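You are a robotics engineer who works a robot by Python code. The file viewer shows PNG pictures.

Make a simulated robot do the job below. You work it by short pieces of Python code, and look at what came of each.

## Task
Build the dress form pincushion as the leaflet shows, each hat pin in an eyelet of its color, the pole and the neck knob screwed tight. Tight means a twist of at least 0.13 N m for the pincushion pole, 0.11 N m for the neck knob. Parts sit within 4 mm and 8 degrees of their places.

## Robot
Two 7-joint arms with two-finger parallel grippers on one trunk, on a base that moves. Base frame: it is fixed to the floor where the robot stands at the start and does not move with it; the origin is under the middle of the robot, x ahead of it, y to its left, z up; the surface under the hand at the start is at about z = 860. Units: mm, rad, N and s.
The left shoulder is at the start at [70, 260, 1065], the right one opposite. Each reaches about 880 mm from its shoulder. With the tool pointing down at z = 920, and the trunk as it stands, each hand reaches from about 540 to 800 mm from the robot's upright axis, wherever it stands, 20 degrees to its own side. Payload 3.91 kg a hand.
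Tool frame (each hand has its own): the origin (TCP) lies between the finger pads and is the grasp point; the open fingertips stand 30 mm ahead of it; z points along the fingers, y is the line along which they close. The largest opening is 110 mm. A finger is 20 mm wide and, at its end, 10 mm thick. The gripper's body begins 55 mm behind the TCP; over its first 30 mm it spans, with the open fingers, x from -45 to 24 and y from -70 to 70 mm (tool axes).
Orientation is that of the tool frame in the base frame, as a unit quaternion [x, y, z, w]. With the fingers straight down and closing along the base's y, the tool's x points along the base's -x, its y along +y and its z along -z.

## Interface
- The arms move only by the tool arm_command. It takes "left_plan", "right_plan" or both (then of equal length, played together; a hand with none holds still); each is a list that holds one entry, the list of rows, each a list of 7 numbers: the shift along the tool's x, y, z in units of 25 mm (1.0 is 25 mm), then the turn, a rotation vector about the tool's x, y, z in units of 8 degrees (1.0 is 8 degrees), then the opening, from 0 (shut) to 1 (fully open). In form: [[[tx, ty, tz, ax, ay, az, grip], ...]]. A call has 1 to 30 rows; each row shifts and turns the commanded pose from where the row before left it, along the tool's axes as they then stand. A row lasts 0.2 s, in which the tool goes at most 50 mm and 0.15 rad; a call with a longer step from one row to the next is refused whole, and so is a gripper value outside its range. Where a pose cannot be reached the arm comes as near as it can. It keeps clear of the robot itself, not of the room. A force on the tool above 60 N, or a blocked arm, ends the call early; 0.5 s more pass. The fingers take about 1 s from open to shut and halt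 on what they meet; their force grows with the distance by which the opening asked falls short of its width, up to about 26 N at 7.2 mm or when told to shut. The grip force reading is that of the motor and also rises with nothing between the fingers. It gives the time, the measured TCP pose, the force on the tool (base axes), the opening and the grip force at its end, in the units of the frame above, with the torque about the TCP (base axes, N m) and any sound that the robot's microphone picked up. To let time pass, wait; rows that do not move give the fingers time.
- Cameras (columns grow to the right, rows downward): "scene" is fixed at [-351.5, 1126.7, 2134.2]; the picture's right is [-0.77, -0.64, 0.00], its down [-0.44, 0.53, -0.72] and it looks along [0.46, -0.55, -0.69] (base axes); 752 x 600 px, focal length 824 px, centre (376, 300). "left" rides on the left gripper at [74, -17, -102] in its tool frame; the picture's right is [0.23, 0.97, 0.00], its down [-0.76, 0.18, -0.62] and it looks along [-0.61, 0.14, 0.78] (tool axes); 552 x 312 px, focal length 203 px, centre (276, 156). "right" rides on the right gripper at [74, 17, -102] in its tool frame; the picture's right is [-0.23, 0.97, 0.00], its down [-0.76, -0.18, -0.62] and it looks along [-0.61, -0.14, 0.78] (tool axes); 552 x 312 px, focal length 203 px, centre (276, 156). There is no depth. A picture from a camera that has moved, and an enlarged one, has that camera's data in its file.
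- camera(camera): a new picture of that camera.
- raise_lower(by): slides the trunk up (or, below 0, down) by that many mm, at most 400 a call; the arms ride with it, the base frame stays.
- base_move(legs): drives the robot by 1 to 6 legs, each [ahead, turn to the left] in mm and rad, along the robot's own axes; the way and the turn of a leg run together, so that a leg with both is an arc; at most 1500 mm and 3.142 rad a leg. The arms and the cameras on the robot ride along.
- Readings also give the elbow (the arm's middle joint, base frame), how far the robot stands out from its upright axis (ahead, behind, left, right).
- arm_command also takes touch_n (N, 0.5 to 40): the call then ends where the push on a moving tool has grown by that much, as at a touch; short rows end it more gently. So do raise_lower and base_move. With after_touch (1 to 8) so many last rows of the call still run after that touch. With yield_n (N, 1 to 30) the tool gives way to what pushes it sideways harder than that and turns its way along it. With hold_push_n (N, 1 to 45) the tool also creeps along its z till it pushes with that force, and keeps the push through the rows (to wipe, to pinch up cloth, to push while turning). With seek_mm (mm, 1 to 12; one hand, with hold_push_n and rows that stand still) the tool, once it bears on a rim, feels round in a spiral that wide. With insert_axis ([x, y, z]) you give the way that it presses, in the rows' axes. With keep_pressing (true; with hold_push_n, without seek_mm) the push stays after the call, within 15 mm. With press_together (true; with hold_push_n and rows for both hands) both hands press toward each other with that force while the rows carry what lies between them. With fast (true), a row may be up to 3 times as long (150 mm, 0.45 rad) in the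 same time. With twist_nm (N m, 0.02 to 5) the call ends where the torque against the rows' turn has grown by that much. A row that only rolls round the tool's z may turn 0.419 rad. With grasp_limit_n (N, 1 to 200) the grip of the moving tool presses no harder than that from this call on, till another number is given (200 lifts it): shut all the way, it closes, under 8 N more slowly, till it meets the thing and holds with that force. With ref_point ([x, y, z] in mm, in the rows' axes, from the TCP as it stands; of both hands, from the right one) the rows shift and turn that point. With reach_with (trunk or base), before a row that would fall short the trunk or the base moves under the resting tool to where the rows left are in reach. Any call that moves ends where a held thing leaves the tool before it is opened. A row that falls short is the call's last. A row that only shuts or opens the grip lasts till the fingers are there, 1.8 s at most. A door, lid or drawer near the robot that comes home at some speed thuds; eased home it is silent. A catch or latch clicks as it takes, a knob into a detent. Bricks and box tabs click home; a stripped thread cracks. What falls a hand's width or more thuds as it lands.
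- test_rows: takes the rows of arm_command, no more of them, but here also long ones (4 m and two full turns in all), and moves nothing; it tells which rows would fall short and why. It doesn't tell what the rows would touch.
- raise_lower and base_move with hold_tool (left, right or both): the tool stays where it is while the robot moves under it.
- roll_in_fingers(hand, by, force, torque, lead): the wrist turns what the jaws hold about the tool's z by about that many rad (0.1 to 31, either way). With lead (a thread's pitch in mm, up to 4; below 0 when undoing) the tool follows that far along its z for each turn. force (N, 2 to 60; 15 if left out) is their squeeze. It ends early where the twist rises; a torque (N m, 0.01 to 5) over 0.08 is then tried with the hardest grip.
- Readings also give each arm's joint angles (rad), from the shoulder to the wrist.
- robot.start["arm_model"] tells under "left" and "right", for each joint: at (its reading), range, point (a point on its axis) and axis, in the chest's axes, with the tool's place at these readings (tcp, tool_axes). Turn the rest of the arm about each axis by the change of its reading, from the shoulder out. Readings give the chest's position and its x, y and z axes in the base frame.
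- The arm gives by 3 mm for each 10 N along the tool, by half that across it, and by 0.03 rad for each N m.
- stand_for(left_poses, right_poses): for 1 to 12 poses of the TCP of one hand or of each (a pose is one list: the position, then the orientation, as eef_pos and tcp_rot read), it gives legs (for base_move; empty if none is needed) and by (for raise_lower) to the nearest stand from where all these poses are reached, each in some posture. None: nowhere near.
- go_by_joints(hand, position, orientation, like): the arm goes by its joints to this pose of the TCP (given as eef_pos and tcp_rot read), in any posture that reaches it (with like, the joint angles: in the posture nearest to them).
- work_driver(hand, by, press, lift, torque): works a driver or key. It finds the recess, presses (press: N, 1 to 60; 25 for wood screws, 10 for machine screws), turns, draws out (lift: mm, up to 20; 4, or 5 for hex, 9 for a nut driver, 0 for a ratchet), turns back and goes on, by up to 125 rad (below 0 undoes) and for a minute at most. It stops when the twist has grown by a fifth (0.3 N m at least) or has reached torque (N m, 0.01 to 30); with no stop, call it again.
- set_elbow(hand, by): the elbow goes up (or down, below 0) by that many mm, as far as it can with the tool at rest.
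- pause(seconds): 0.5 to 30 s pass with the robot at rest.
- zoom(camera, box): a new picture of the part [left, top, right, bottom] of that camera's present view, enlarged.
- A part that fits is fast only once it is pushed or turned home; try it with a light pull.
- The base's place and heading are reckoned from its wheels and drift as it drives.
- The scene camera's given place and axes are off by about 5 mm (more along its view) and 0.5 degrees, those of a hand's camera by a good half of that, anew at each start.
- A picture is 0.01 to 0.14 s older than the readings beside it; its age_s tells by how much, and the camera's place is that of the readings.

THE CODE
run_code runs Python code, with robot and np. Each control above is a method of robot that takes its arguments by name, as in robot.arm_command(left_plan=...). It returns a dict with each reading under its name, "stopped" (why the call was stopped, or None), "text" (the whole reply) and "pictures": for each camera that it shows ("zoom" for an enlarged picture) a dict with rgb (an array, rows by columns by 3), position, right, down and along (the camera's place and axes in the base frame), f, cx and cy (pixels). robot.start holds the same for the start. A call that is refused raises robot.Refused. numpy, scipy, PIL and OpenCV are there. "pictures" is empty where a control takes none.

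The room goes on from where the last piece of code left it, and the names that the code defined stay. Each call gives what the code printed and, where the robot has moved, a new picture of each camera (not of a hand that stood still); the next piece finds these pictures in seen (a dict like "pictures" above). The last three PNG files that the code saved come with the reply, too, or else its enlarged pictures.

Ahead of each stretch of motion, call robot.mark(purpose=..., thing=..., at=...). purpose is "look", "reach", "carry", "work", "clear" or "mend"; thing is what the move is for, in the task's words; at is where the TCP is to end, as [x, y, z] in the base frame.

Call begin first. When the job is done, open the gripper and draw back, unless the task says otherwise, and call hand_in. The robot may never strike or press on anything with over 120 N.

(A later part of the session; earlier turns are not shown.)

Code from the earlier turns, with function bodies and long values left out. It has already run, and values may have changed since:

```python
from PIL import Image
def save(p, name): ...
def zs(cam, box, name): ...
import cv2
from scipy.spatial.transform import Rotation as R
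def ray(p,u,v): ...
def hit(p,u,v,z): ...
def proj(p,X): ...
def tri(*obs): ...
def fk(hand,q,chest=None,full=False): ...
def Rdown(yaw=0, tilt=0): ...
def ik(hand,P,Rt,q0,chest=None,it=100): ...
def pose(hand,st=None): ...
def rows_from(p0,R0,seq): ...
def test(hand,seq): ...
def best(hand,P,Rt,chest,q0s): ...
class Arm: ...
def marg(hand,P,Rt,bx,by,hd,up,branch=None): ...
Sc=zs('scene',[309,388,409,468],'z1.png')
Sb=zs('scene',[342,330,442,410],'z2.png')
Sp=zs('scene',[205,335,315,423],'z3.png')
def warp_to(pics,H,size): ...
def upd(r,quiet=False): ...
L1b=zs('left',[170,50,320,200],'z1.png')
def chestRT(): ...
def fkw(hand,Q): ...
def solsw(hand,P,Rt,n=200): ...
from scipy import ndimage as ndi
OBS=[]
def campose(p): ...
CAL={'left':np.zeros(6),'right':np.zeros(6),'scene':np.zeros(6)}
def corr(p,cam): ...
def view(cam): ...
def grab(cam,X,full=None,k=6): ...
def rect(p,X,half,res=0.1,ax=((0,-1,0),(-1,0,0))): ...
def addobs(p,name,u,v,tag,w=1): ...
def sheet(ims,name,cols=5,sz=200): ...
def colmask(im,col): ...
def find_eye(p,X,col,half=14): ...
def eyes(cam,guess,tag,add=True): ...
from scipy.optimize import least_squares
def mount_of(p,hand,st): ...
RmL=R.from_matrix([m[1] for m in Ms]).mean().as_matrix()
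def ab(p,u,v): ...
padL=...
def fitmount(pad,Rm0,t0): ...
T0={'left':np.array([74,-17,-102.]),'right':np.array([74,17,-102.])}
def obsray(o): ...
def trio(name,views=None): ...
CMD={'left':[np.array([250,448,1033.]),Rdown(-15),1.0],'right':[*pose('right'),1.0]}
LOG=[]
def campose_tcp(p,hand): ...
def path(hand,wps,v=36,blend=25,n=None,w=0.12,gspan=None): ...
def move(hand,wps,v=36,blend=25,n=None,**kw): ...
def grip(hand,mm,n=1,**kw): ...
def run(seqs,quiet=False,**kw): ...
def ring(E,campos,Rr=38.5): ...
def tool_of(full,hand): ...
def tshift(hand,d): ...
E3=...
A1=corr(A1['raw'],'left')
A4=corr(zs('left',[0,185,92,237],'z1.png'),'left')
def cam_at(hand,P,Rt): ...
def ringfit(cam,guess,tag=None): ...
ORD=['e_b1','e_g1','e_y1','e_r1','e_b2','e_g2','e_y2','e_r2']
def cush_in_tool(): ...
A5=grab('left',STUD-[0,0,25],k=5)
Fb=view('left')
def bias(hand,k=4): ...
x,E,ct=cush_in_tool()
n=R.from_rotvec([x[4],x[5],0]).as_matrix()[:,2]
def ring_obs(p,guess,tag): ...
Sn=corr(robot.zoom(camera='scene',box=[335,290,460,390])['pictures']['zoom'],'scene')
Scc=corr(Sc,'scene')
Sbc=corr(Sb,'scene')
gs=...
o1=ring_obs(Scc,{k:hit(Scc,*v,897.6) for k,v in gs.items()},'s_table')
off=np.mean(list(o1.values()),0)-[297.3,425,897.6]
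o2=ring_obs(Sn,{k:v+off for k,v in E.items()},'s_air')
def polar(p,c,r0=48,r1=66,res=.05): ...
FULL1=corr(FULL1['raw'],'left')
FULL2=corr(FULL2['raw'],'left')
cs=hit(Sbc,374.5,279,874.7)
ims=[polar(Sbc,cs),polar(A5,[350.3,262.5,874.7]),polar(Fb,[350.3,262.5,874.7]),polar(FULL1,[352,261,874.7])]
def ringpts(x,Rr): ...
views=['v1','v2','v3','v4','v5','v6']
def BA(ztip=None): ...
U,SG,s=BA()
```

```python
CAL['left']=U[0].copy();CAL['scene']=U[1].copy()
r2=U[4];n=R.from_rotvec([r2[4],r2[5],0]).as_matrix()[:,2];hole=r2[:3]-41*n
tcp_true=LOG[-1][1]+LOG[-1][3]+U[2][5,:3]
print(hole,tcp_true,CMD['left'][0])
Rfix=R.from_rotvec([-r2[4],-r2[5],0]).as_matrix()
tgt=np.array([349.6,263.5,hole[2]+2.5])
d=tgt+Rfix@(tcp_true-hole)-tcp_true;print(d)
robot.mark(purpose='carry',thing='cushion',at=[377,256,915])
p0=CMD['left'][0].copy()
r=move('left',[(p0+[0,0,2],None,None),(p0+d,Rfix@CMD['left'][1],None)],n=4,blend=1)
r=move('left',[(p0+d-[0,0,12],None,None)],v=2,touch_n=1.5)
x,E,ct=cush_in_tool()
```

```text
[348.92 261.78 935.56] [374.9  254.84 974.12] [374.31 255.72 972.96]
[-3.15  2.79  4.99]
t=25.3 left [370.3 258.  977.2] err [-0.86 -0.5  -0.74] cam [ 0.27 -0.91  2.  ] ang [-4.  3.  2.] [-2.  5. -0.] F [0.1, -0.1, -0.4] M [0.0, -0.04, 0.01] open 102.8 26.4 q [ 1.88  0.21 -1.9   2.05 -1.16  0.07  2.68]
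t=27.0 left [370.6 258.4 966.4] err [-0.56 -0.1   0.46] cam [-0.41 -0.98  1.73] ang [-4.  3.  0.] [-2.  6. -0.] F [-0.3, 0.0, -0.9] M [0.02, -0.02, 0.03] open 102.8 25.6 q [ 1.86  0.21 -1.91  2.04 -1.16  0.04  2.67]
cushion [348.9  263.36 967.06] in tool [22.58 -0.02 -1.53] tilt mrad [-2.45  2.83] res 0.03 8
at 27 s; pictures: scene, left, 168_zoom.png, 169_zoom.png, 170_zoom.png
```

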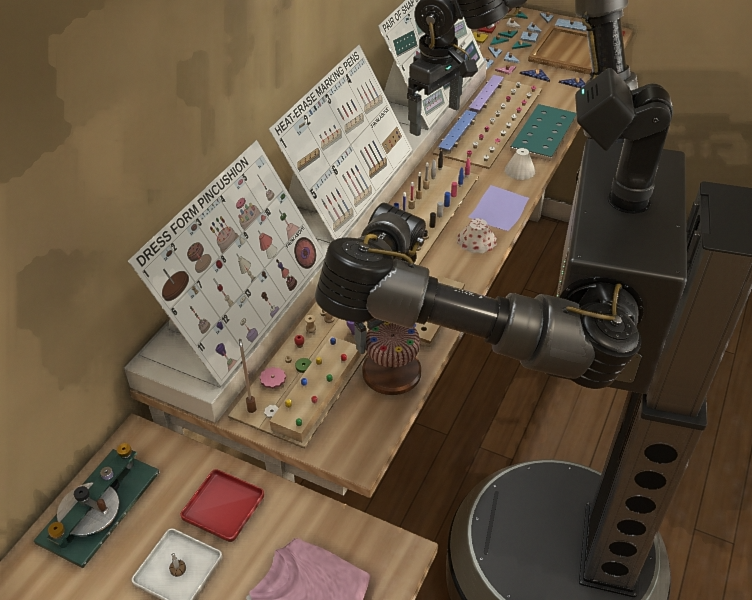

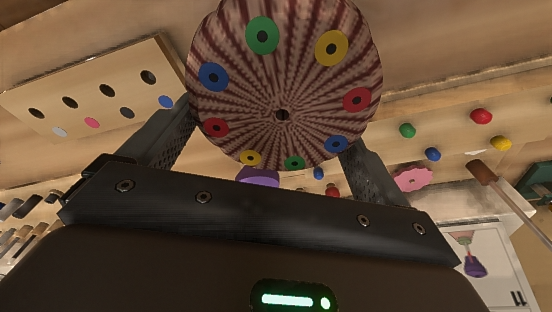

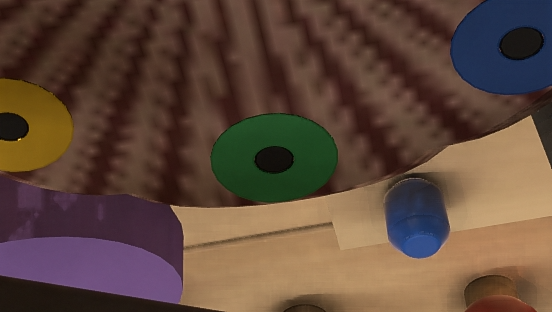

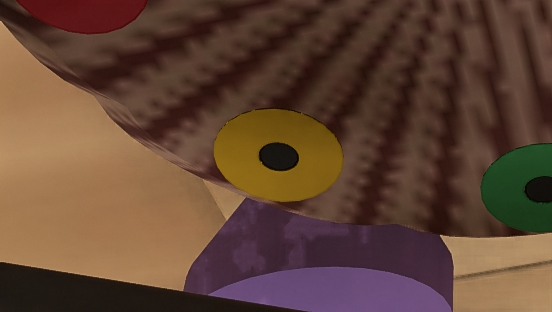

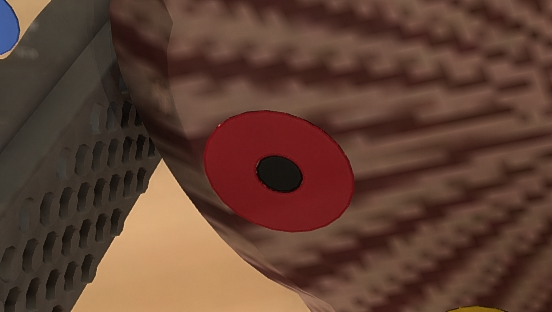

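```python
r=move('left',[(CMD['left'][0]-[0,0,55],None,None)],v=5,touch_n=3)
x,E,ct=cush_in_tool()
zs('scene',[345,305,440,400],'z1.png');
```

```text
t=28.4 left [371.1 258.1 956.3] err [-0.06 -0.4  45.36] cam [ 1.07 -0.9  47.23] ang [-4.  3.  2.] [-5.  6. -1.] F [1.5, 0.5, -0.3] M [0.0, -0.07, 0.02] open 102.6 26.0 q [ 1.84  0.21 -1.92  2.03 -1.15  0.02  2.67]
  resync left
  stopped: stopped in row 5 (left hand): the force on the tool changed by as much as was asked; the commanded pose now lies on the row's line, as far along as the tool got ["stopped in row 5 (left hand): the force on the tool changed by as much as was asked; the commanded pose now lies on the row's line, as far along as the tool got"]
cushion [351.29 263.24 958.33] in tool [21.58 -0.01 -2.22] tilt mrad [ 7.36 48.08] res 0.05 8
at 28 s; pictures: scene, left, z1.png
```

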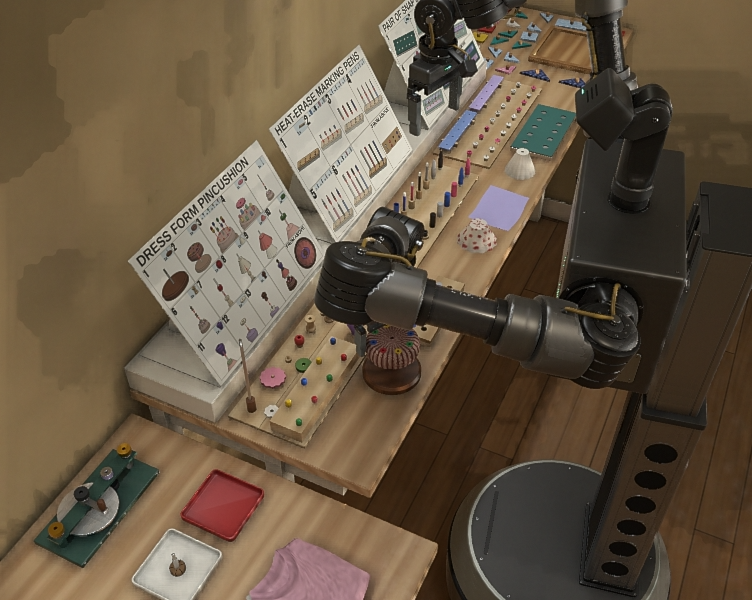

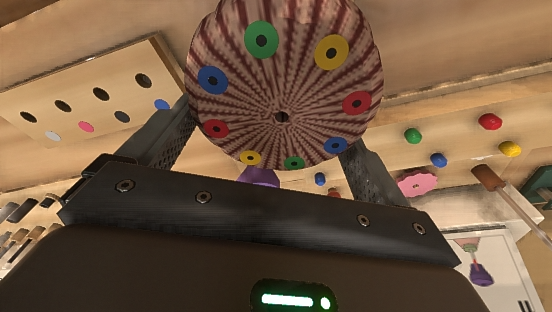

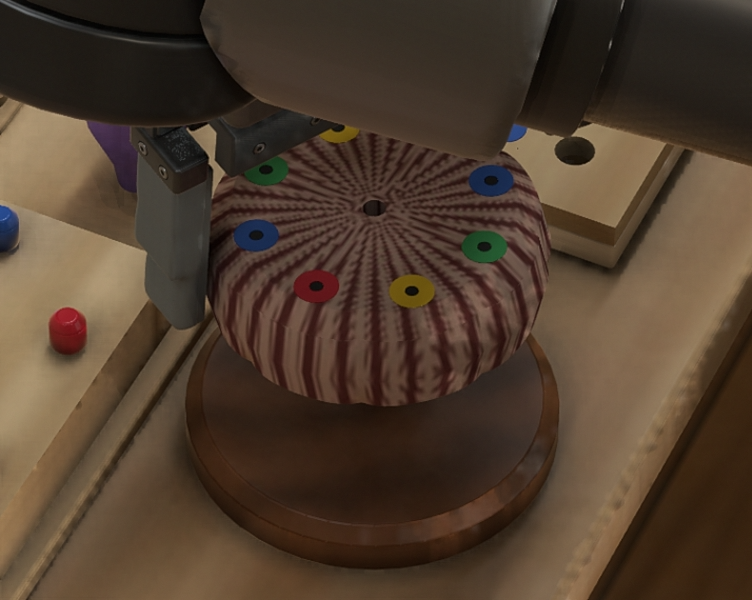

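```python
n=R.from_rotvec([x[4],x[5],0]).as_matrix()[:,2];hole=x[:3]-41*n
tcp_true=LOG[-1][1]+LOG[-1][3]
Rfix=R.from_rotvec([-x[4]-0.002,-x[5]+0.002,0]).as_matrix()
d=hole+[0.7,0.5,1.5]+Rfix@(tcp_true-hole)-tcp_true;print(d)
p0=CMD['left'][0].copy()
r=move('left',[(p0+d,Rfix@CMD['left'][1],None)],n=3)
r=move('left',[(p0+d-[0,0,8],None,None)],v=1.6,touch_n=1.5)
x,E,ct=cush_in_tool()
if not r['stopped'] and abs(x[5])<0.015:
    r=move('left',[(CMD['left'][0]-[0,0,x[2]-913],None,None)],v=5,touch_n=3)
    x,E,ct=cush_in_tool()
zs('scene',[345,305,440,400],'z1.png');
```

```text
[-1.2   0.89  2.57]
t=29.2 left [369.6 258.4 959.1] err [-0.86 -0.34 -0.7 ] cam [ 0.52 -0.14  0.66] ang [-1.  2.  0.] [-1.  4.  2.] F [0.1, 0.3, -0.2] M [0.0, -0.01, -0.03] open 102.6 26.2 q [ 1.84  0.23 -1.91  2.08 -1.15 -0.04  2.69]
t=30.5 left [369.7 258.  957.6] err [-0.76 -0.74  5.8 ] cam [ 0.11 -0.24  7.77] ang [-1.  2.  0.] [ 0.  5. -1.] F [0.0, -0.5, 0.2] M [0.02, 0.01, 0.0] open 102.6 26.0 q [ 1.83  0.23 -1.91  2.08 -1.15 -0.04  2.69]
  resync left
  stopped: stopped in row 4 (left hand): the force on the tool changed by as much as was asked; the commanded pose now lies on the row's line, as far along as the tool got ["stopped in row 4 (left hand): the force on the tool changed by as much as was asked; the commanded pose now lies on the row's line, as far along as the tool got"]
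cushion [349.65 264.1  958.74] in tool [21.55 -0.03 -2.23] tilt mrad [2.96 2.91] res 0.03 8
at 30 s; pictures: scene, z1.png
```

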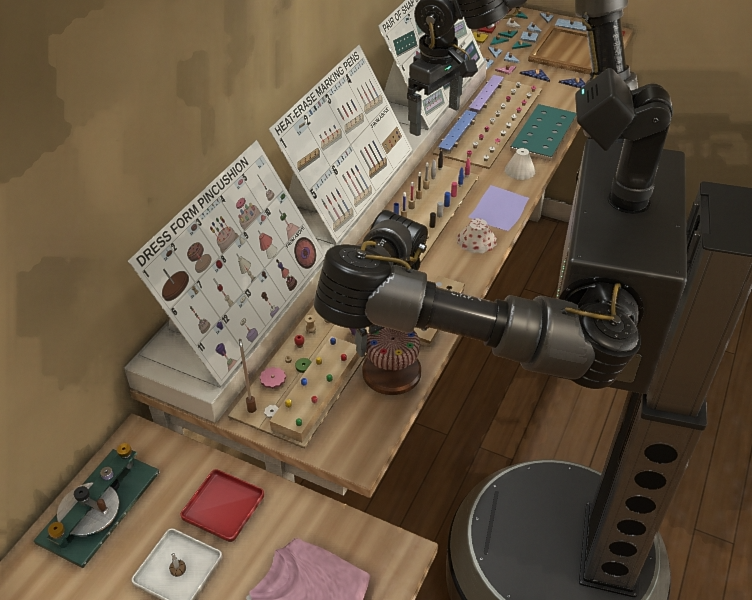

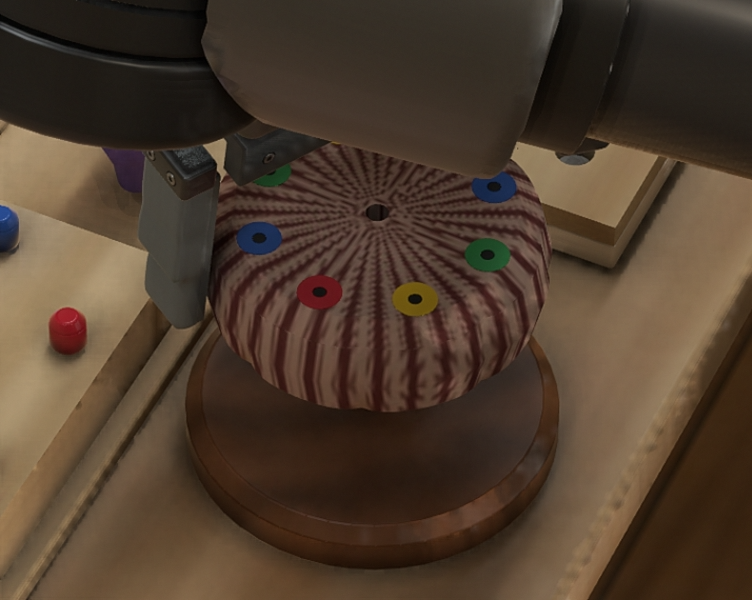

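```python
def wiggle(hand,r=0.8,dz=0.4,n=8,a0=0,**kw):
    p0,Rt,g=CMD[hand];seq=[]
    for i in range(n+1):
        a=a0+2*np.pi*i/n;seq.append((p0+[r*np.cos(a),r*np.sin(a),-dz*min(1,(i+1)/3)],Rt,g))
    seq.append((p0+[0,0,-dz-0.3],Rt,g))
    return run({hand:seq},**kw)
r=wiggle('left',0.8,0.3,a0=-0.9)
r=move('left',[(CMD['left'][0]-[0,0,6],None,None)],v=1.5,touch_n=2)
x,E,ct=cush_in_tool()
if not r['stopped'] and abs(x[5])<0.015:
    r=move('left',[(CMD['left'][0]-[0,0,x[2]-913],None,None)],v=5,touch_n=3)
    x,E,ct=cush_in_tool()
zs('scene',[345,305,440,400],'z1.png');
```

```text
t=32.6 left [369.8 258.3 957.2] err [-0.34  0.05 -0.79] cam [0.59 0.55 1.12] ang [-1.  2.  0.] [ 0.  5. -1.] F [-0.3, -0.5, -0.8] M [0.0, -0.03, 0.02] open 102.6 25.7 q [ 1.83  0.23 -1.91  2.08 -1.15 -0.04  2.69]
t=33.7 left [370.3 259.8 956.6] err [0.16 1.55 4.61] cam [-0.39  0.06  7.13] ang [-1.  2.  0.] [-0.  4.  1.] F [0.3, 0.1, -0.7] M [-0.05, -0.01, 0.03] open 102.6 26.0 q [ 1.83  0.23 -1.91  2.08 -1.15 -0.04  2.69]
  resync left
  stopped: stopped in row 3 (left hand): the force on the tool changed by as much as was asked; the commanded pose now lies on the row's line, as far along as the tool got ["stopped in row 3 (left hand): the force on the tool changed by as much as was asked; the commanded pose now lies on the row's line, as far along as the tool got"]
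cushion [348.75 263.87 958.21] in tool [21.63 -0.03 -2.2 ] tilt mrad [ 1.9  -1.87] res 0.02 8
at 34 s; pictures: scene, z1.png
```

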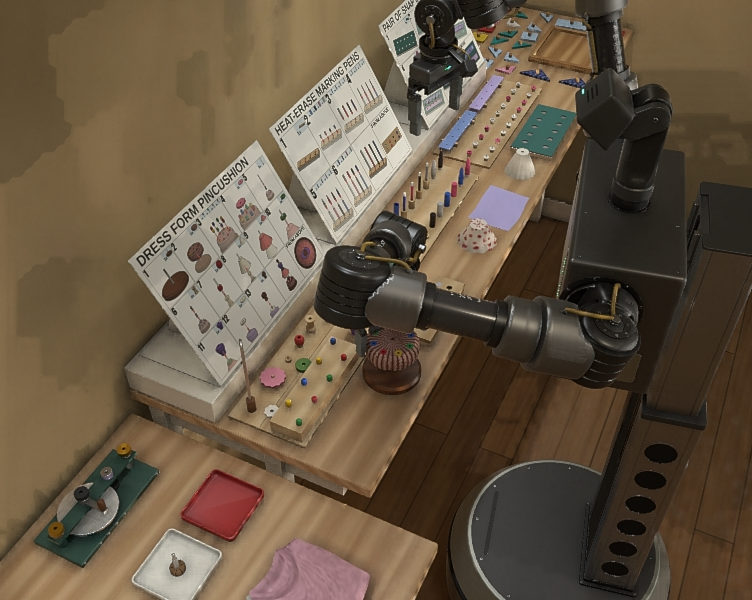

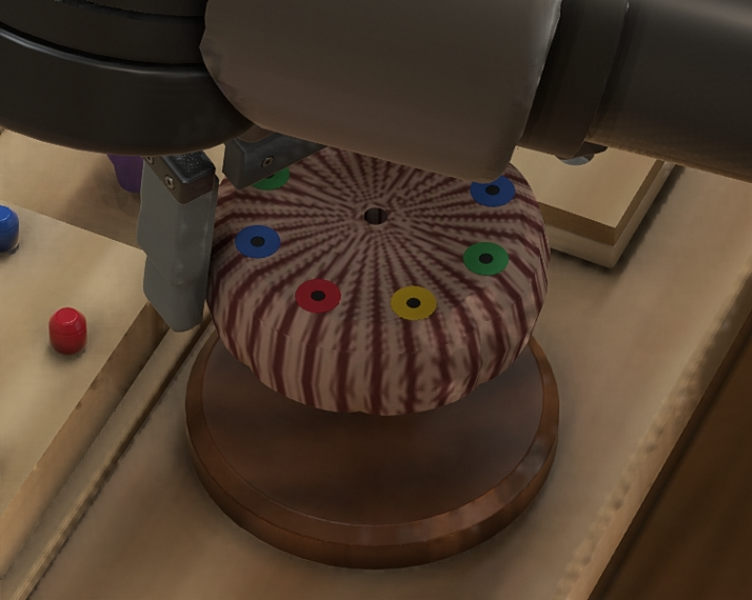

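```python
robot.mark(purpose='clear',thing='cushion',at=[370,259,957])
r=grip('left',110,n=2)
zs('scene',[345,305,440,400],'z1.png');
```

```text
t=34.5 left [367.8 259.6 957.2] err [-2.22  0.55 -0.66] cam [-0.25  0.94 -0.79] ang [-1.  2.  0.] [-2.  2.  2.] F [-0.4, -0.5, 0.6] M [0.01, -0.02, 0.03] open 109.9 0.2 q [ 1.83  0.23 -1.91  2.08 -1.15 -0.04  2.69]
at 35 s; pictures: scene, left, z1.png
```

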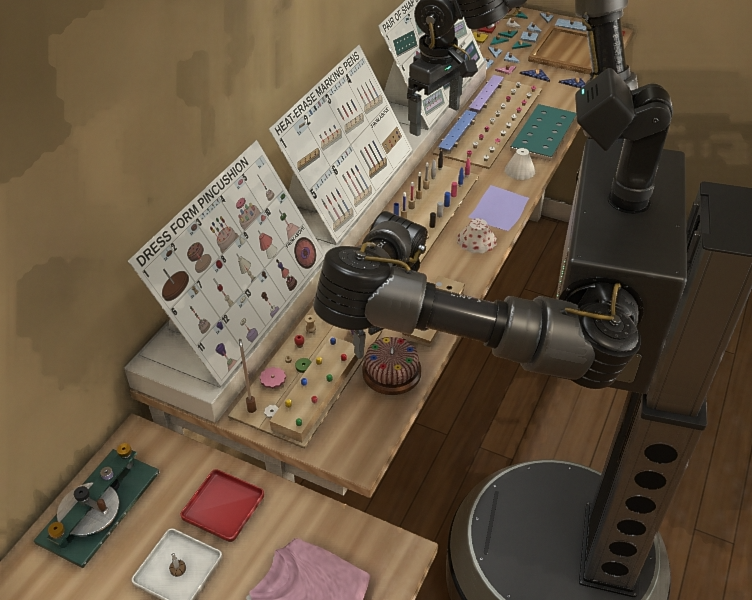

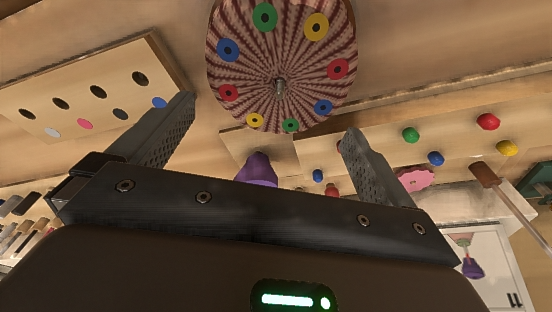

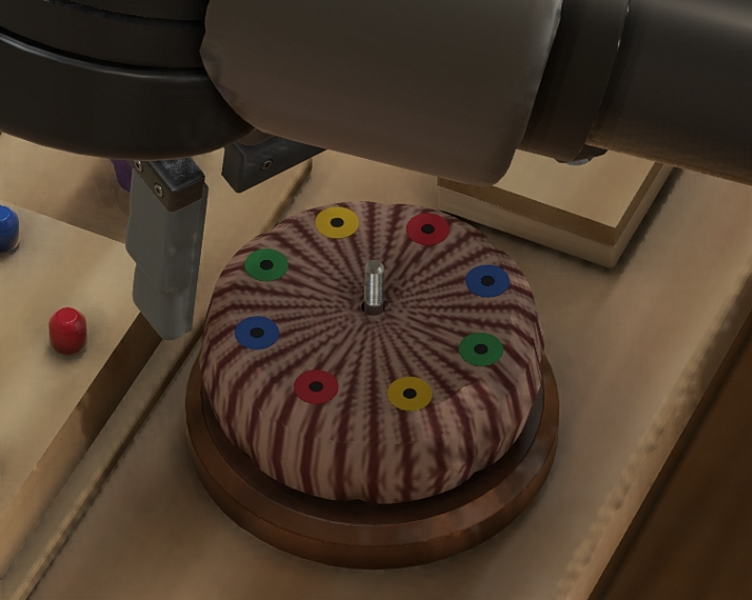

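```python
g={k:v-[0,0,43] for k,v in E.items()}
xr_,EY,e,n_,F=ringfit('left',g);print(xr_,e,n_)
RING=[xr_]
p=grab('left',[350,263.5,930]);save(p,'z1.png');B7=p
Pz=corr(zs('left',[465,105,545,165],'z2.png'),'left')
Sq=corr(zs('scene',[265,330,390,430],'z3.png'),'scene')
F7=F
```

```text
[350.35 263.89 912.95  -2.14  -0.     0.  ] 0.023260910940791746 8
at 35 s; pictures: z1.png, z2.png, z3.png
```

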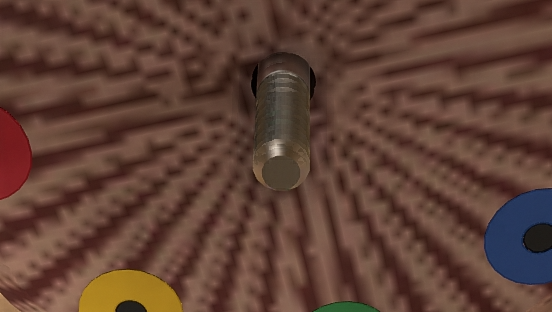

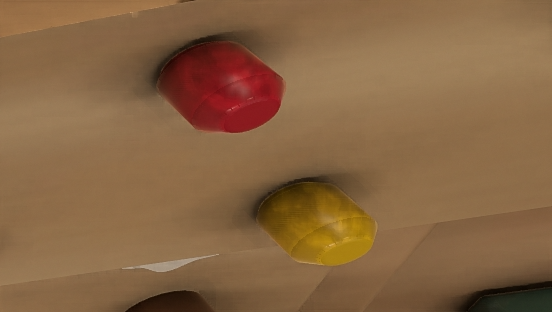

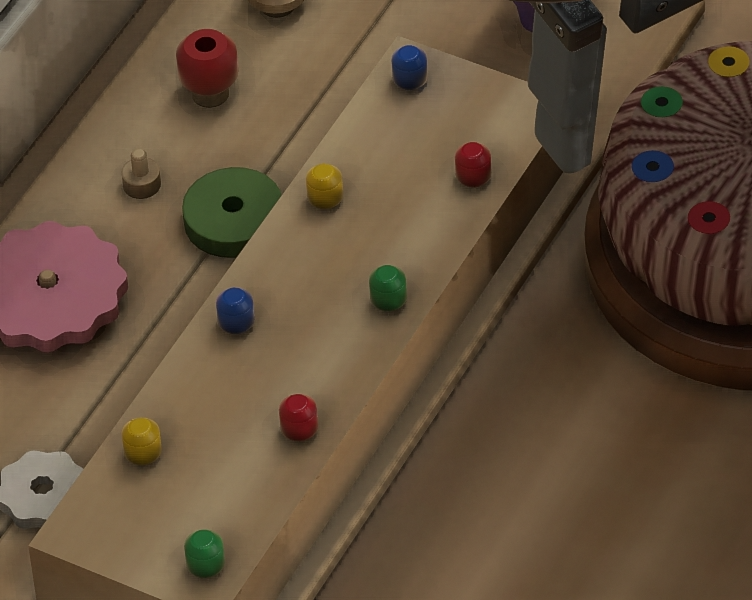

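```python
ANG=np.radians(np.arange(0,360,10));DIRS=np.stack([np.cos(ANG),np.sin(ANG)],1)
CIR=np.stack([np.cos(np.radians(np.arange(0,360,7.5))),np.sin(np.radians(np.arange(0,360,7.5))),np.zeros(48)],1)
def sil(p,X,prof,Rm=np.eye(3)):
    P=np.concatenate([CIR*r+[0,0,z] for r,z in prof])@Rm.T+X;return (proj(p,P)@DIRS.T).max(0)
def blob(p,X,mfun,rad=14):
    im=np.asarray(p['rgb']).astype(np.uint8);m=ndi.binary_fill_holes(ndi.binary_closing(ndi.binary_opening(mfun(cv2.GaussianBlur(im,(3,3),0)),iterations=1),iterations=2))
    lab,n=ndi.label(m);u,v=proj(p,X);k=p['f']/((np.array(X)-p['position'])@p['along'])
    bestb=None
    for j in range(1,n+1):
        vv,uu=np.nonzero(lab==j)
        if len(uu)<12*k*k: continue
        d=np.hypot(uu.mean()-u,vv.mean()-v)/k
        if d<rad and (bestb is None or d<bestb[0]): bestb=(d,np.stack([uu,vv],1)+.5)
    if bestb is None: return None
    return (bestb[1]@DIRS.T).max(0)+.3,k,bestb[1].mean(0)
def pinmask(col):
    def f(im):
        h=cv2.cvtColor(im,cv2.COLOR_RGB2HSV).astype(int);Hh,S,V=h[...,0],h[...,1],h[...,2]
        return {'r':((Hh<4)|(Hh>165))&(S>110)&(V>35),'y':(Hh>18)&(Hh<34)&(S>185)&(V>50),'g':(Hh>42)&(Hh<90)&(S>70)&(V>22),'b':(Hh>98)&(Hh<125)&(S>70)&(V>30)}[col]
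    return f
PS={'b1':(409,67),'r1':(473,164),'y1':(324,186),'g1':(388,288),'b2':(235,310),'r2':(298,417),'y2':(142,441),'g2':(204,553)}
PIN={k:hit(Sq,*v,903)+[0,0,7] for k,v in PS.items()}
data=[];ims=[]
for k,X in PIN.items():
    for nm,p in (('s',Sq),('v7',grab('left',X,F7)),('v1',FULL1),('L1b',corr(L1b,'left'))):
        u,v=proj(p,X)
        if not(0<u<p['rgb'].shape[1] and 0<v<p['rgb'].shape[0]) or nm in('v1','L1b'): continue
        b=blob(p,X-[0,0,7],pinmask(k[0]))
        if b is not None: data.append((k,nm,p,b))
print([(d[0],d[1]) for d in data])
names=list(PIN)
def prof(z): return [(z[0],0),(z[1],-z[2]),(z[1],-z[3]),(z[4],-z[5])]
def f(z):
    res=[]
    for k,nm,p,b in data:
        i=names.index(k);X=np.r_[z[7+2*i:9+2*i],z[6]]
        res+=list((sil(p,X,prof(z))-b[0])/b[1])
    return np.r_[res,(z[4]-4.5)*.3]
z0=np.r_[3.3,6,3.5,12.5,4.5,14,910,np.concatenate([PIN[k][:2] for k in names])]
s=least_squares(f,z0,loss='soft_l1',f_scale=.3);print(s.x[:7]);print(s.x[7:].reshape(-1,2));print(np.abs(s.fun[:-1]).reshape(-1,36).mean(1))
```

```text
[('b1', 's'), ('b1', 'v7'), ('r1', 's'), ('y1', 's'), ('g1', 's'), ('g1', 'v7'), ('b2', 's'), ('b2', 'v7'), ('r2', 's'), ('r2', 'v7'), ('y2', 's'), ('y2', 'v7'), ('g2', 's')]
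[  4.19   5.38   1.01   8.89   2.14  14.33 906.79]
[[472.05 305.37]
 [425.46 323.97]
 [456.6  363.86]
 [409.6  383.02]
 [441.34 422.25]
 [394.6  441.28]
 [426.08 480.7 ]
 [379.83 499.71]]
[0.47 0.78 0.25 0.19 0.33 0.33 0.27 0.39 0.29 0.41 0.24 0.57 0.29]
at 35 s; pictures: 240_zoom.png, 241_zoom.png, 242_zoom.png
```

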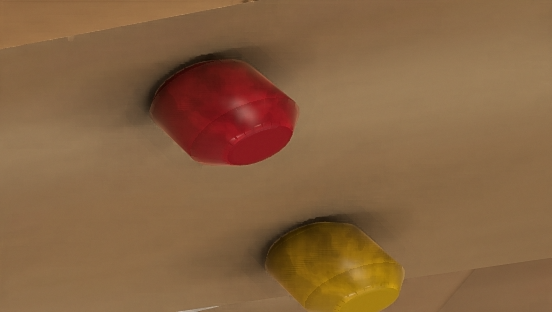

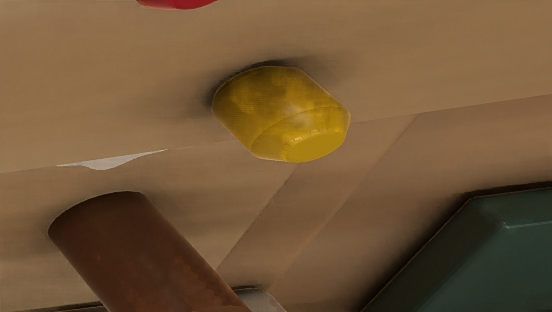

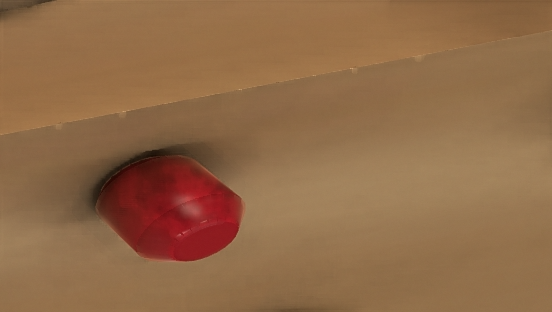

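```python
PIN={k:np.r_[s.x[7+2*i:9+2*i],s.x[6]] for i,k in enumerate(names)}
Spc=corr(Sp,'scene');POLE=hit(Spc,321,506,866);print('pole foot',POLE,[ (z,hit(Spc,241,33,z)) for z in (1060,1070,1080)])
Rg=Rdown(-15)
p0,R0_=pose('left')
print(test('left',[(PIN['g1']+[0,0,60],Rg),(PIN['g1']+[0,0,18],Rg)]+[(EY[k]+[0,0,dz],Rg) for k in ORD for dz in (85,32)]))
robot.mark(purpose='reach',thing='green hat pin',at=[float(v) for v in PIN['g1']+[0,0,18.5]])
r=move('left',[(CMD['left'][0]+[4,12,22],None,0.9),(PIN['g1']+[0,0,62],Rg,0.3),(PIN['g1']+[0,0,45],Rg,0.27)],v=30,blend=15)
Q1=grab('left',PIN['g1']-[0,0,7]);save(Q1,'z1.png')
```

```text
pole foot [493.22 518.22 866.  ] [(1060, array([ 495.51,  516.26, 1060.  ])), (1070, array([ 487.64,  521.96, 1070.  ])), (1080, array([ 479.77,  527.66, 1080.  ]))]
every row is in reach
t=36.9 left [409.7 384.2 951.4] err [ 0.1   1.18 -0.39] cam [0.45 0.24 0.82] ang [ 2.  2. -1.] [ 0.  1. -1.] F [-0.6, 0.1, -0.2] M [0.05, 0.01, -0.05] open 29.3 0.2 q [ 1.83  0.35 -2.02  1.72 -1.18  0.19  2.21]
at 37 s; pictures: scene, left, z1.png
```

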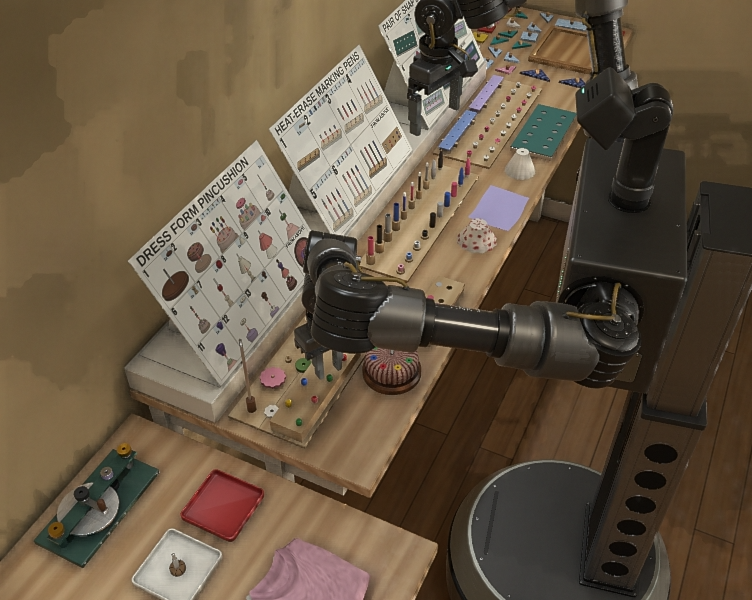

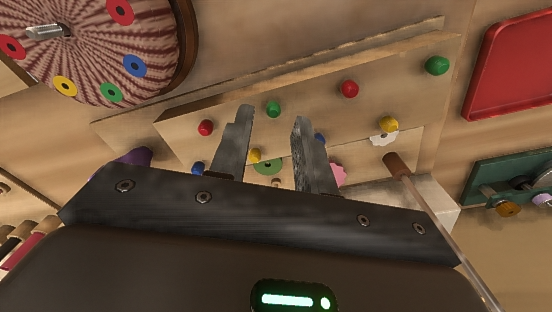

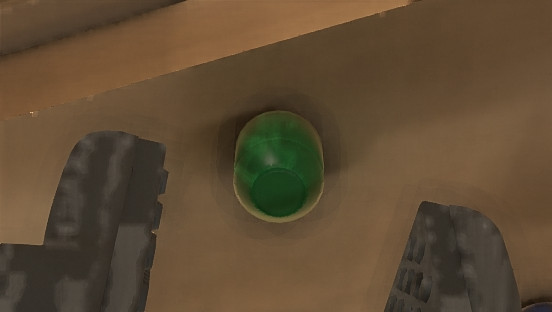

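```python
F8=view('left')
def pin_center(p,X,col):
    b=blob(p,X-[0,0,7],pinmask(col))
    if b is None: return None
    c=np.linalg.lstsq(DIRS,b[0]-b[0].mean(),rcond=None)[0];return c
d7={k:(p,b) for k,nm,p,b in data if nm=='v7'}
for k,X in PIN.items():
    p=grab('left',X-[0,0,7],F8);c=pin_center(p,X,k[0])
    if c is None: continue
    s_=f'{k} {hit(p,*c,900)}'
    if k in d7:
        p7,b=d7[k];c7=np.linalg.lstsq(DIRS,b[0]-b[0].mean(),rcond=None)[0];s_+=str(tri((p,*c),(p7,*c7)))
    cs_=pin_center(Sq,X,k[0]);s_+=str(tri((p,*c),(Sq,*cs_)))
    print(s_)
im=np.asarray(Q1['rgb']).astype(np.uint8).copy();X=hit(Q1,279,166.5,900)+[0,0,7];print(X)
for r_,z_ in [(3.5,0),(6,-3),(6,-12.5),(4,-14)]:
    for u,v in proj(Q1,CIR*r_+X+[0,0,z_]): im[int(v),int(u)]=255
Image.fromarray(cv2.resize(im[90:240,200:360],None,fx=4,fy=4,interpolation=cv2.INTER_CUBIC)).save('z1.png')
```

```text
b1 [474.55 303.81 900.  ](array([471.41, 305.66, 902.62]), [0.6, 0.6])(array([471.64, 305.66, 903.01]), [0.2, 0.2])
r1 [427.21 323.01 900.  ](array([426.91, 322.95, 899.83]), [0.3, 0.3])
y1 [458.79 363.58 900.  ](array([456.71, 364.01, 902.  ]), [0.4, 0.4])
g1 [411.08 383.17 900.  ](array([410.14, 383.41, 900.75]), [0.6, 0.6])(array([409.85, 383.19, 902.17]), [0.2, 0.2])
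b2 [440.73 424.56 900.  ](array([442.28, 424.71, 898.69]), [0.6, 0.6])(array([439.2 , 423.69, 903.87]), [0.9, 0.9])
r2 [395.5  442.69 900.  ](array([395.33, 442.96, 899.6 ]), [0.3, 0.3])(array([394.45, 441.71, 902.65]), [0.0, 0.0])
y2 [427.05 482.16 900.  ](array([427.31, 482.98, 898.84]), [0.4, 0.4])(array([426.04, 481.04, 901.82]), [0.0, 0.0])
g2 [380.03 501.86 900.  ](array([379.4 , 500.11, 902.34]), [0.0, 0.0])
[410.88 383.28 907.  ]
at 37 s; pictures: z1.png
```

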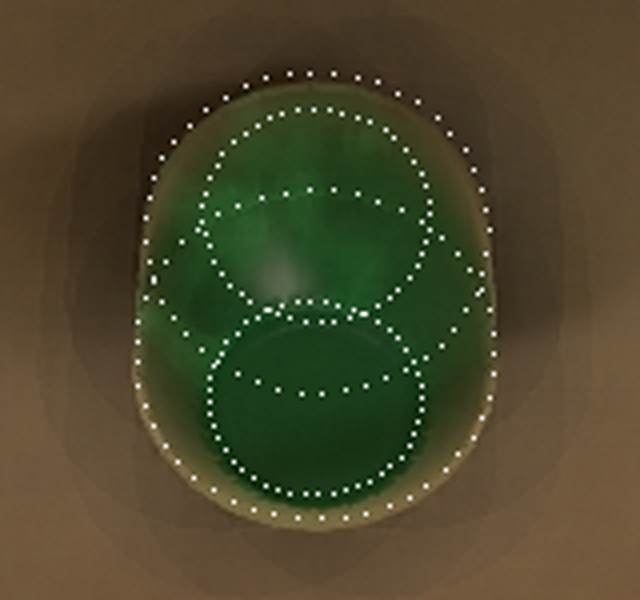

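```python
r=move('left',[(CMD['left'][0]+[0,0.1,-25.4],None,0.2)],v=14)
r=grip('left',0)
Q2=grab('left',pose('left')[0]-[0,0,25]);save(Q2,'z1.png')
robot.mark(purpose='carry',thing='green hat pin',at=[float(v) for v in EY['e_g2']+[0,0,33]])
if 8<r['left_opening']<13:
    p0=CMD['left'][0].copy()
    r=move('left',[(p0+[0,0,40],None,None)],v=12,quiet=False)
    Q3=grab('left',pose('left')[0]-[0,0,42],k=4);save(Q3,'z2.png')
```

```text
t=38.4 left [408.5 383.6 926.5] err [-1.1   0.48  0.11] cam [-1.22 -1.91  1.2 ] ang [ 0.  2. -1.] [-1.  3. -2.] F [0.0, -0.3, 1.0] M [-0.02, -0.01, 0.02] open 26.2 0.0 q [ 1.78  0.34 -2.04  1.7  -1.16  0.15  2.2 ]
t=39.0 left [408.6 383.4 926.5] err [-1.    0.28  0.11] cam [-1.13 -2.1   1.19] ang [ 0.  2. -1.] [-1.  3. -3.] F [-0.9, -0.9, 1.0] M [-0.04, -0.01, 0.02] open 10.6 25.7 q [ 1.78  0.34 -2.04  1.7  -1.16  0.15  2.2 ]
t=40.5 left [409.7 382.3 966.1] err [ 0.1  -0.82 -0.29] cam [ 1.05 -0.44 -0.46] ang [ 2.  2. -1.] [-1.  2. -0.] F [0.4, 0.0, 0.6] M [-0.03, -0.01, 0.05] open 10.6 26.3 q [ 1.85  0.35 -2.    1.72 -1.21  0.21  2.21]
at 41 s; pictures: scene, left, z1.png, z2.png
```

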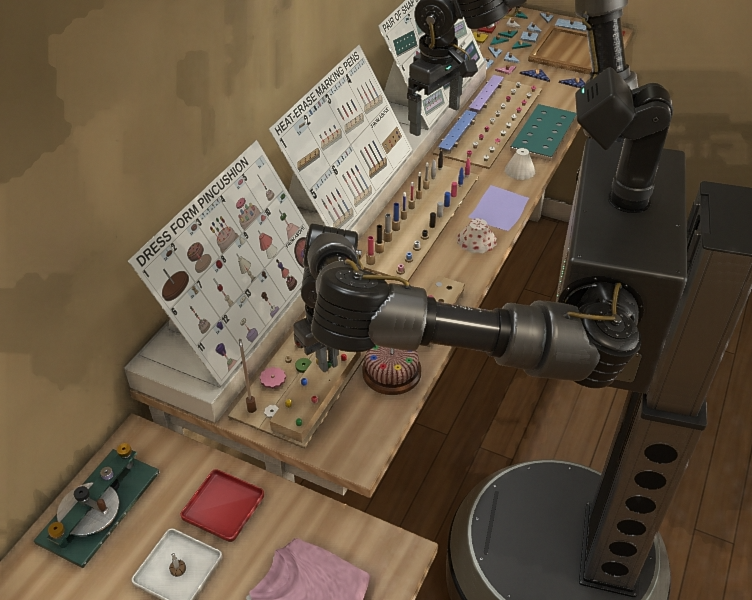

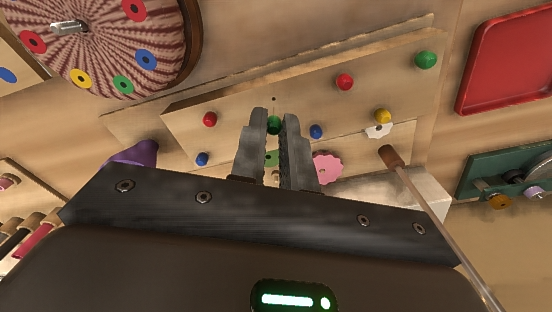

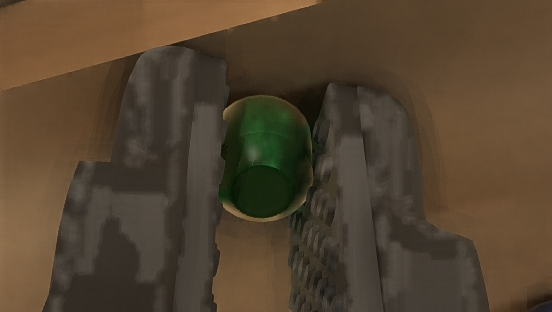

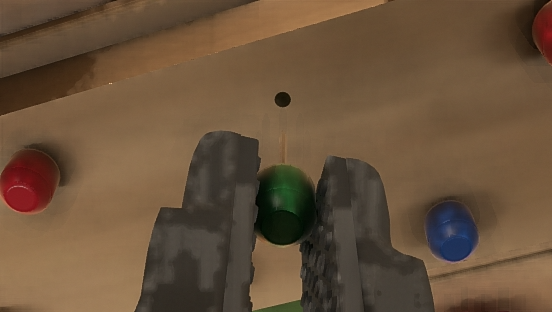

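```python
F9=view('left');Pc,Rc_=tool_of(F9,'left')
Q4=grab('left',Pc+Rc_@[0,0,42],F9)
def enh(p,box,name,k=4,marks=()):
    im=np.asarray(p['rgb']).astype(np.uint8);c=im[box[1]:box[3],box[0]:box[2]].astype(float)
    lo,hi=np.percentile(c,1),np.percentile(c,99.5);c=np.clip((c-lo)/(hi-lo)*255,0,255).astype(np.uint8)
    c=cv2.resize(c,None,fx=k,fy=k,interpolation=cv2.INTER_CUBIC)
    for u,v in marks: cv2.circle(c,(int((u-box[0])*k),int((v-box[1])*k)),2,(255,0,255),-1)
    if name: Image.fromarray(c).save(name)
    return c
enh(Q4,(215,55,345,290),'z1.png',marks=proj(Q4,[Pc+Rc_@[0,0,z] for z in (18,32,40,50,55,60)]))
Ss=corr(zs('scene',[300,330,380,394],'z2.png'),'scene')
```

```text
at 41 s; pictures: z1.png, z2.png
```

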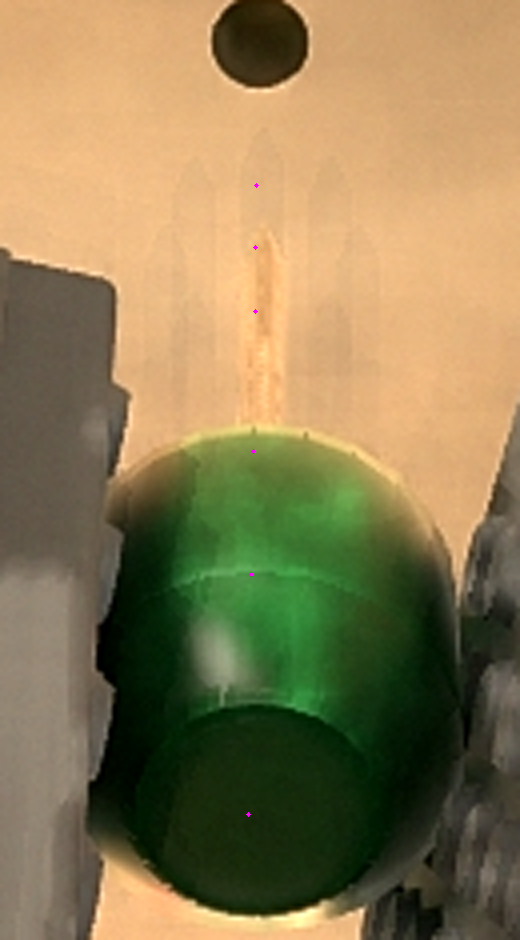

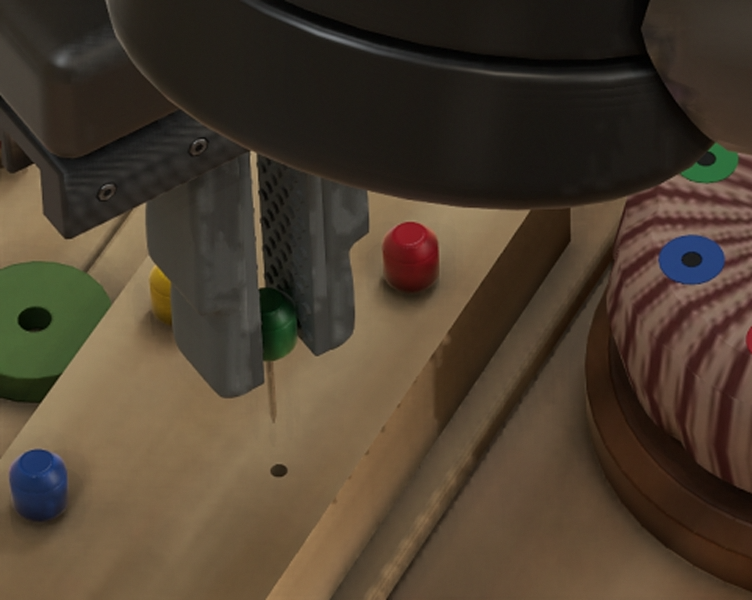

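```python
def in_tool(p,hand,u,v,z):
    Pc,Rc_=campose_tcp(p['raw'],hand);o,d=ray(p,u,v);o=Rc_.T@(o-Pc);d=Rc_.T@d;return o+d*(z-o[2])/d[2]
print('tip',in_tool(Q4,'left',281.2,111.3,56.5),'top',in_tool(Q4,'left',280.5,257.5,18))
def held_pin(col,F=None,z=25.0):
    F=F or view('left');Pc,Rc_=tool_of(F,'left');X=Pc+Rc_@[0,0,z];p=grab('left',X+Rc_@[0,0,8],F)
    b=blob(p,X,pinmask(col));c=np.linalg.lstsq(DIRS,b[0]-b[0].mean(),rcond=None)[0]
    return in_tool(p,'left',*c,z),p
hp,_=held_pin('g');print('head',hp)
RR=38.1
def ringfit(cam,guess,skip=()):
    full=view(cam);ob=[];names=[]
    for nm,X in guess.items():
        u,v=proj(full,X)
        if nm in skip or not(8<u<544 and 8<v<304): continue
        p=grab(cam,X,full);f,im=find_eye(p,X,nm[-2])
        if f and 4.0<f[1]<4.8 and 13.3<f[2]<14.7: ob.append(proj(full,f[0]));names.append(nm)
    idx=np.array([ORD.index(n) for n in names]);ob=np.array(ob)
    g=np.array([guess[n] for n in ORD]);c0=g.mean(0);a0=np.arctan2(*(g[0]-c0)[1::-1]);x0=np.r_[c0,a0,0,0]
    if len(names)==0: return x0,dict(guess),0,names,full
    s=least_squares(lambda x:np.r_[(proj(full,ringpts(x,RR)[idx])-ob).ravel()/.05,x[4:]/.003,(x[2]-c0[2])/.8,(x[3]-a0)/.03],x0,loss='soft_l1')
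    return s.x,dict(zip(ORD,ringpts(s.x,RR))),np.abs(s.fun[:-4]).max()*.05,names,full
xr_[2]=915;EY=dict(zip(ORD,ringpts(np.r_[349.9,263.8,915,xr_[3],0,0],RR)))
T=EY['e_g2']
r=move('left',[(CMD['left'][0]+[-3,-15,20],None,None),(T+[0,8,70],None,None),(T+[0,0,62],None,None)],v=30,blend=15)
xx,EE,e,nn,F=ringfit('left',EY);Pc,Rc_=tool_of(F,'left');print(xx,e,nn)
hp,Q5=held_pin('g',F);print('head',hp,'eyelet in tool',Rc_.T@(EE['e_g2']-Pc))
enh(Q5,(215,0,345,290),'z1.png',k=3,marks=proj(Q5,[Pc+Rc_@[hp[0],hp[1],z] for z in (50,56.5,62)]));
```

```text
tip [ 0.18  0.28 56.5 ] top [ 0.25  0.36 18.  ]
head [ 0.39  0.55 25.  ]
t=42.4 left [385.9 272.2 976.3] err [-1.24  0.37 -0.7 ] cam [ 0.03  0.72 -0.24] ang [ 2.  2. -1.] [-1.  3.  0.] F [-0.3, 0.0, 0.1] M [-0.01, 0.0, 0.02] open 10.6 26.0 q [ 1.86  0.19 -1.89  1.9  -1.23  0.19  2.56]
[349.2  264.36 913.95  -2.14  -0.     0.  ] 0.030219004125328297 ['e_b1', 'e_r1', 'e_b2', 'e_g2', 'e_y2', 'e_r2']
head [ 0.4  0.8 25. ] eyelet in tool [ 0.5  -0.22 62.9 ]
at 42 s; pictures: scene, left, z1.png
```

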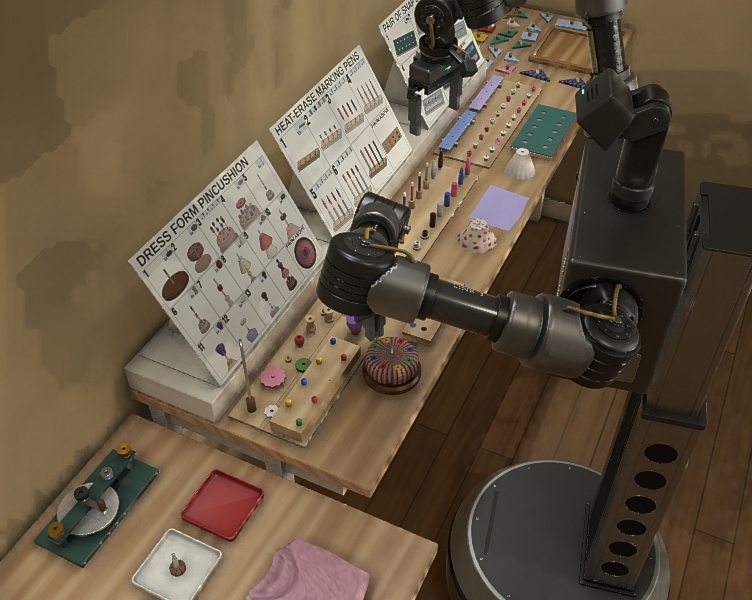

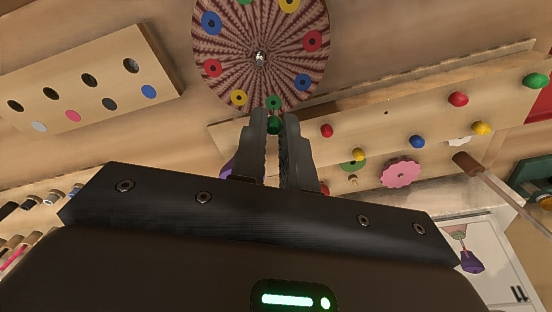

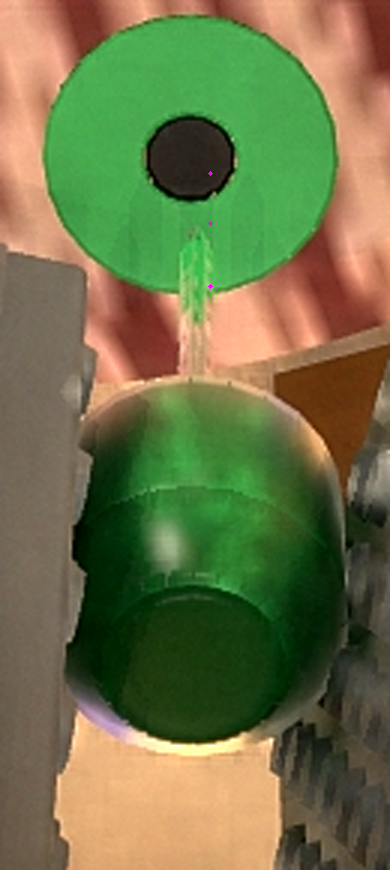

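```python
robot.mark(purpose='work',thing='green hat pin',at=[float(v) for v in EY['e_g2']+[0,0,32]])
z0_=CMD['left'][0][2]
r=move('left',[(tshift('left',[0.3,-0.45,3]),None,None),(tshift('left',[0.3,-0.45,32.5]),None,None)],v=5,blend=1,touch_n=4)
print('went',z0_-pose('left')[0][2])
F=view('left');hp,Q5=held_pin('g',F);print(hp);save(Q5,'z1.png')
zs('scene',[345,305,440,400],'z2.png');
```

```text
t=44.9 left [385.2 270.7 945.5] err [-1.54 -0.77  1.  ] cam [-1.07 -0.39  1.7 ] ang [ 0.  2. -1.] [ 0.  4. -1.] F [-0.6, 0.4, 0.9] M [0.01, -0.05, -0.01] open 10.6 25.8 q [ 1.81  0.17 -1.94  1.88 -1.19  0.13  2.55]
  resync left
  stopped: stopped in row 9 (left hand): the force on the tool changed by as much as was asked; the commanded pose now lies on the row's line, as far along as the tool got ['heard: snap', "stopped in row 9 (left hand): the force on the tool changed by as much as was asked; the commanded pose now lies on the row's line, as far along as the tool got"]
went 31.5000000000897
[ 2.05  0.24 25.  ]
at 45 s; pictures: scene, left, z1.png, z2.png
```

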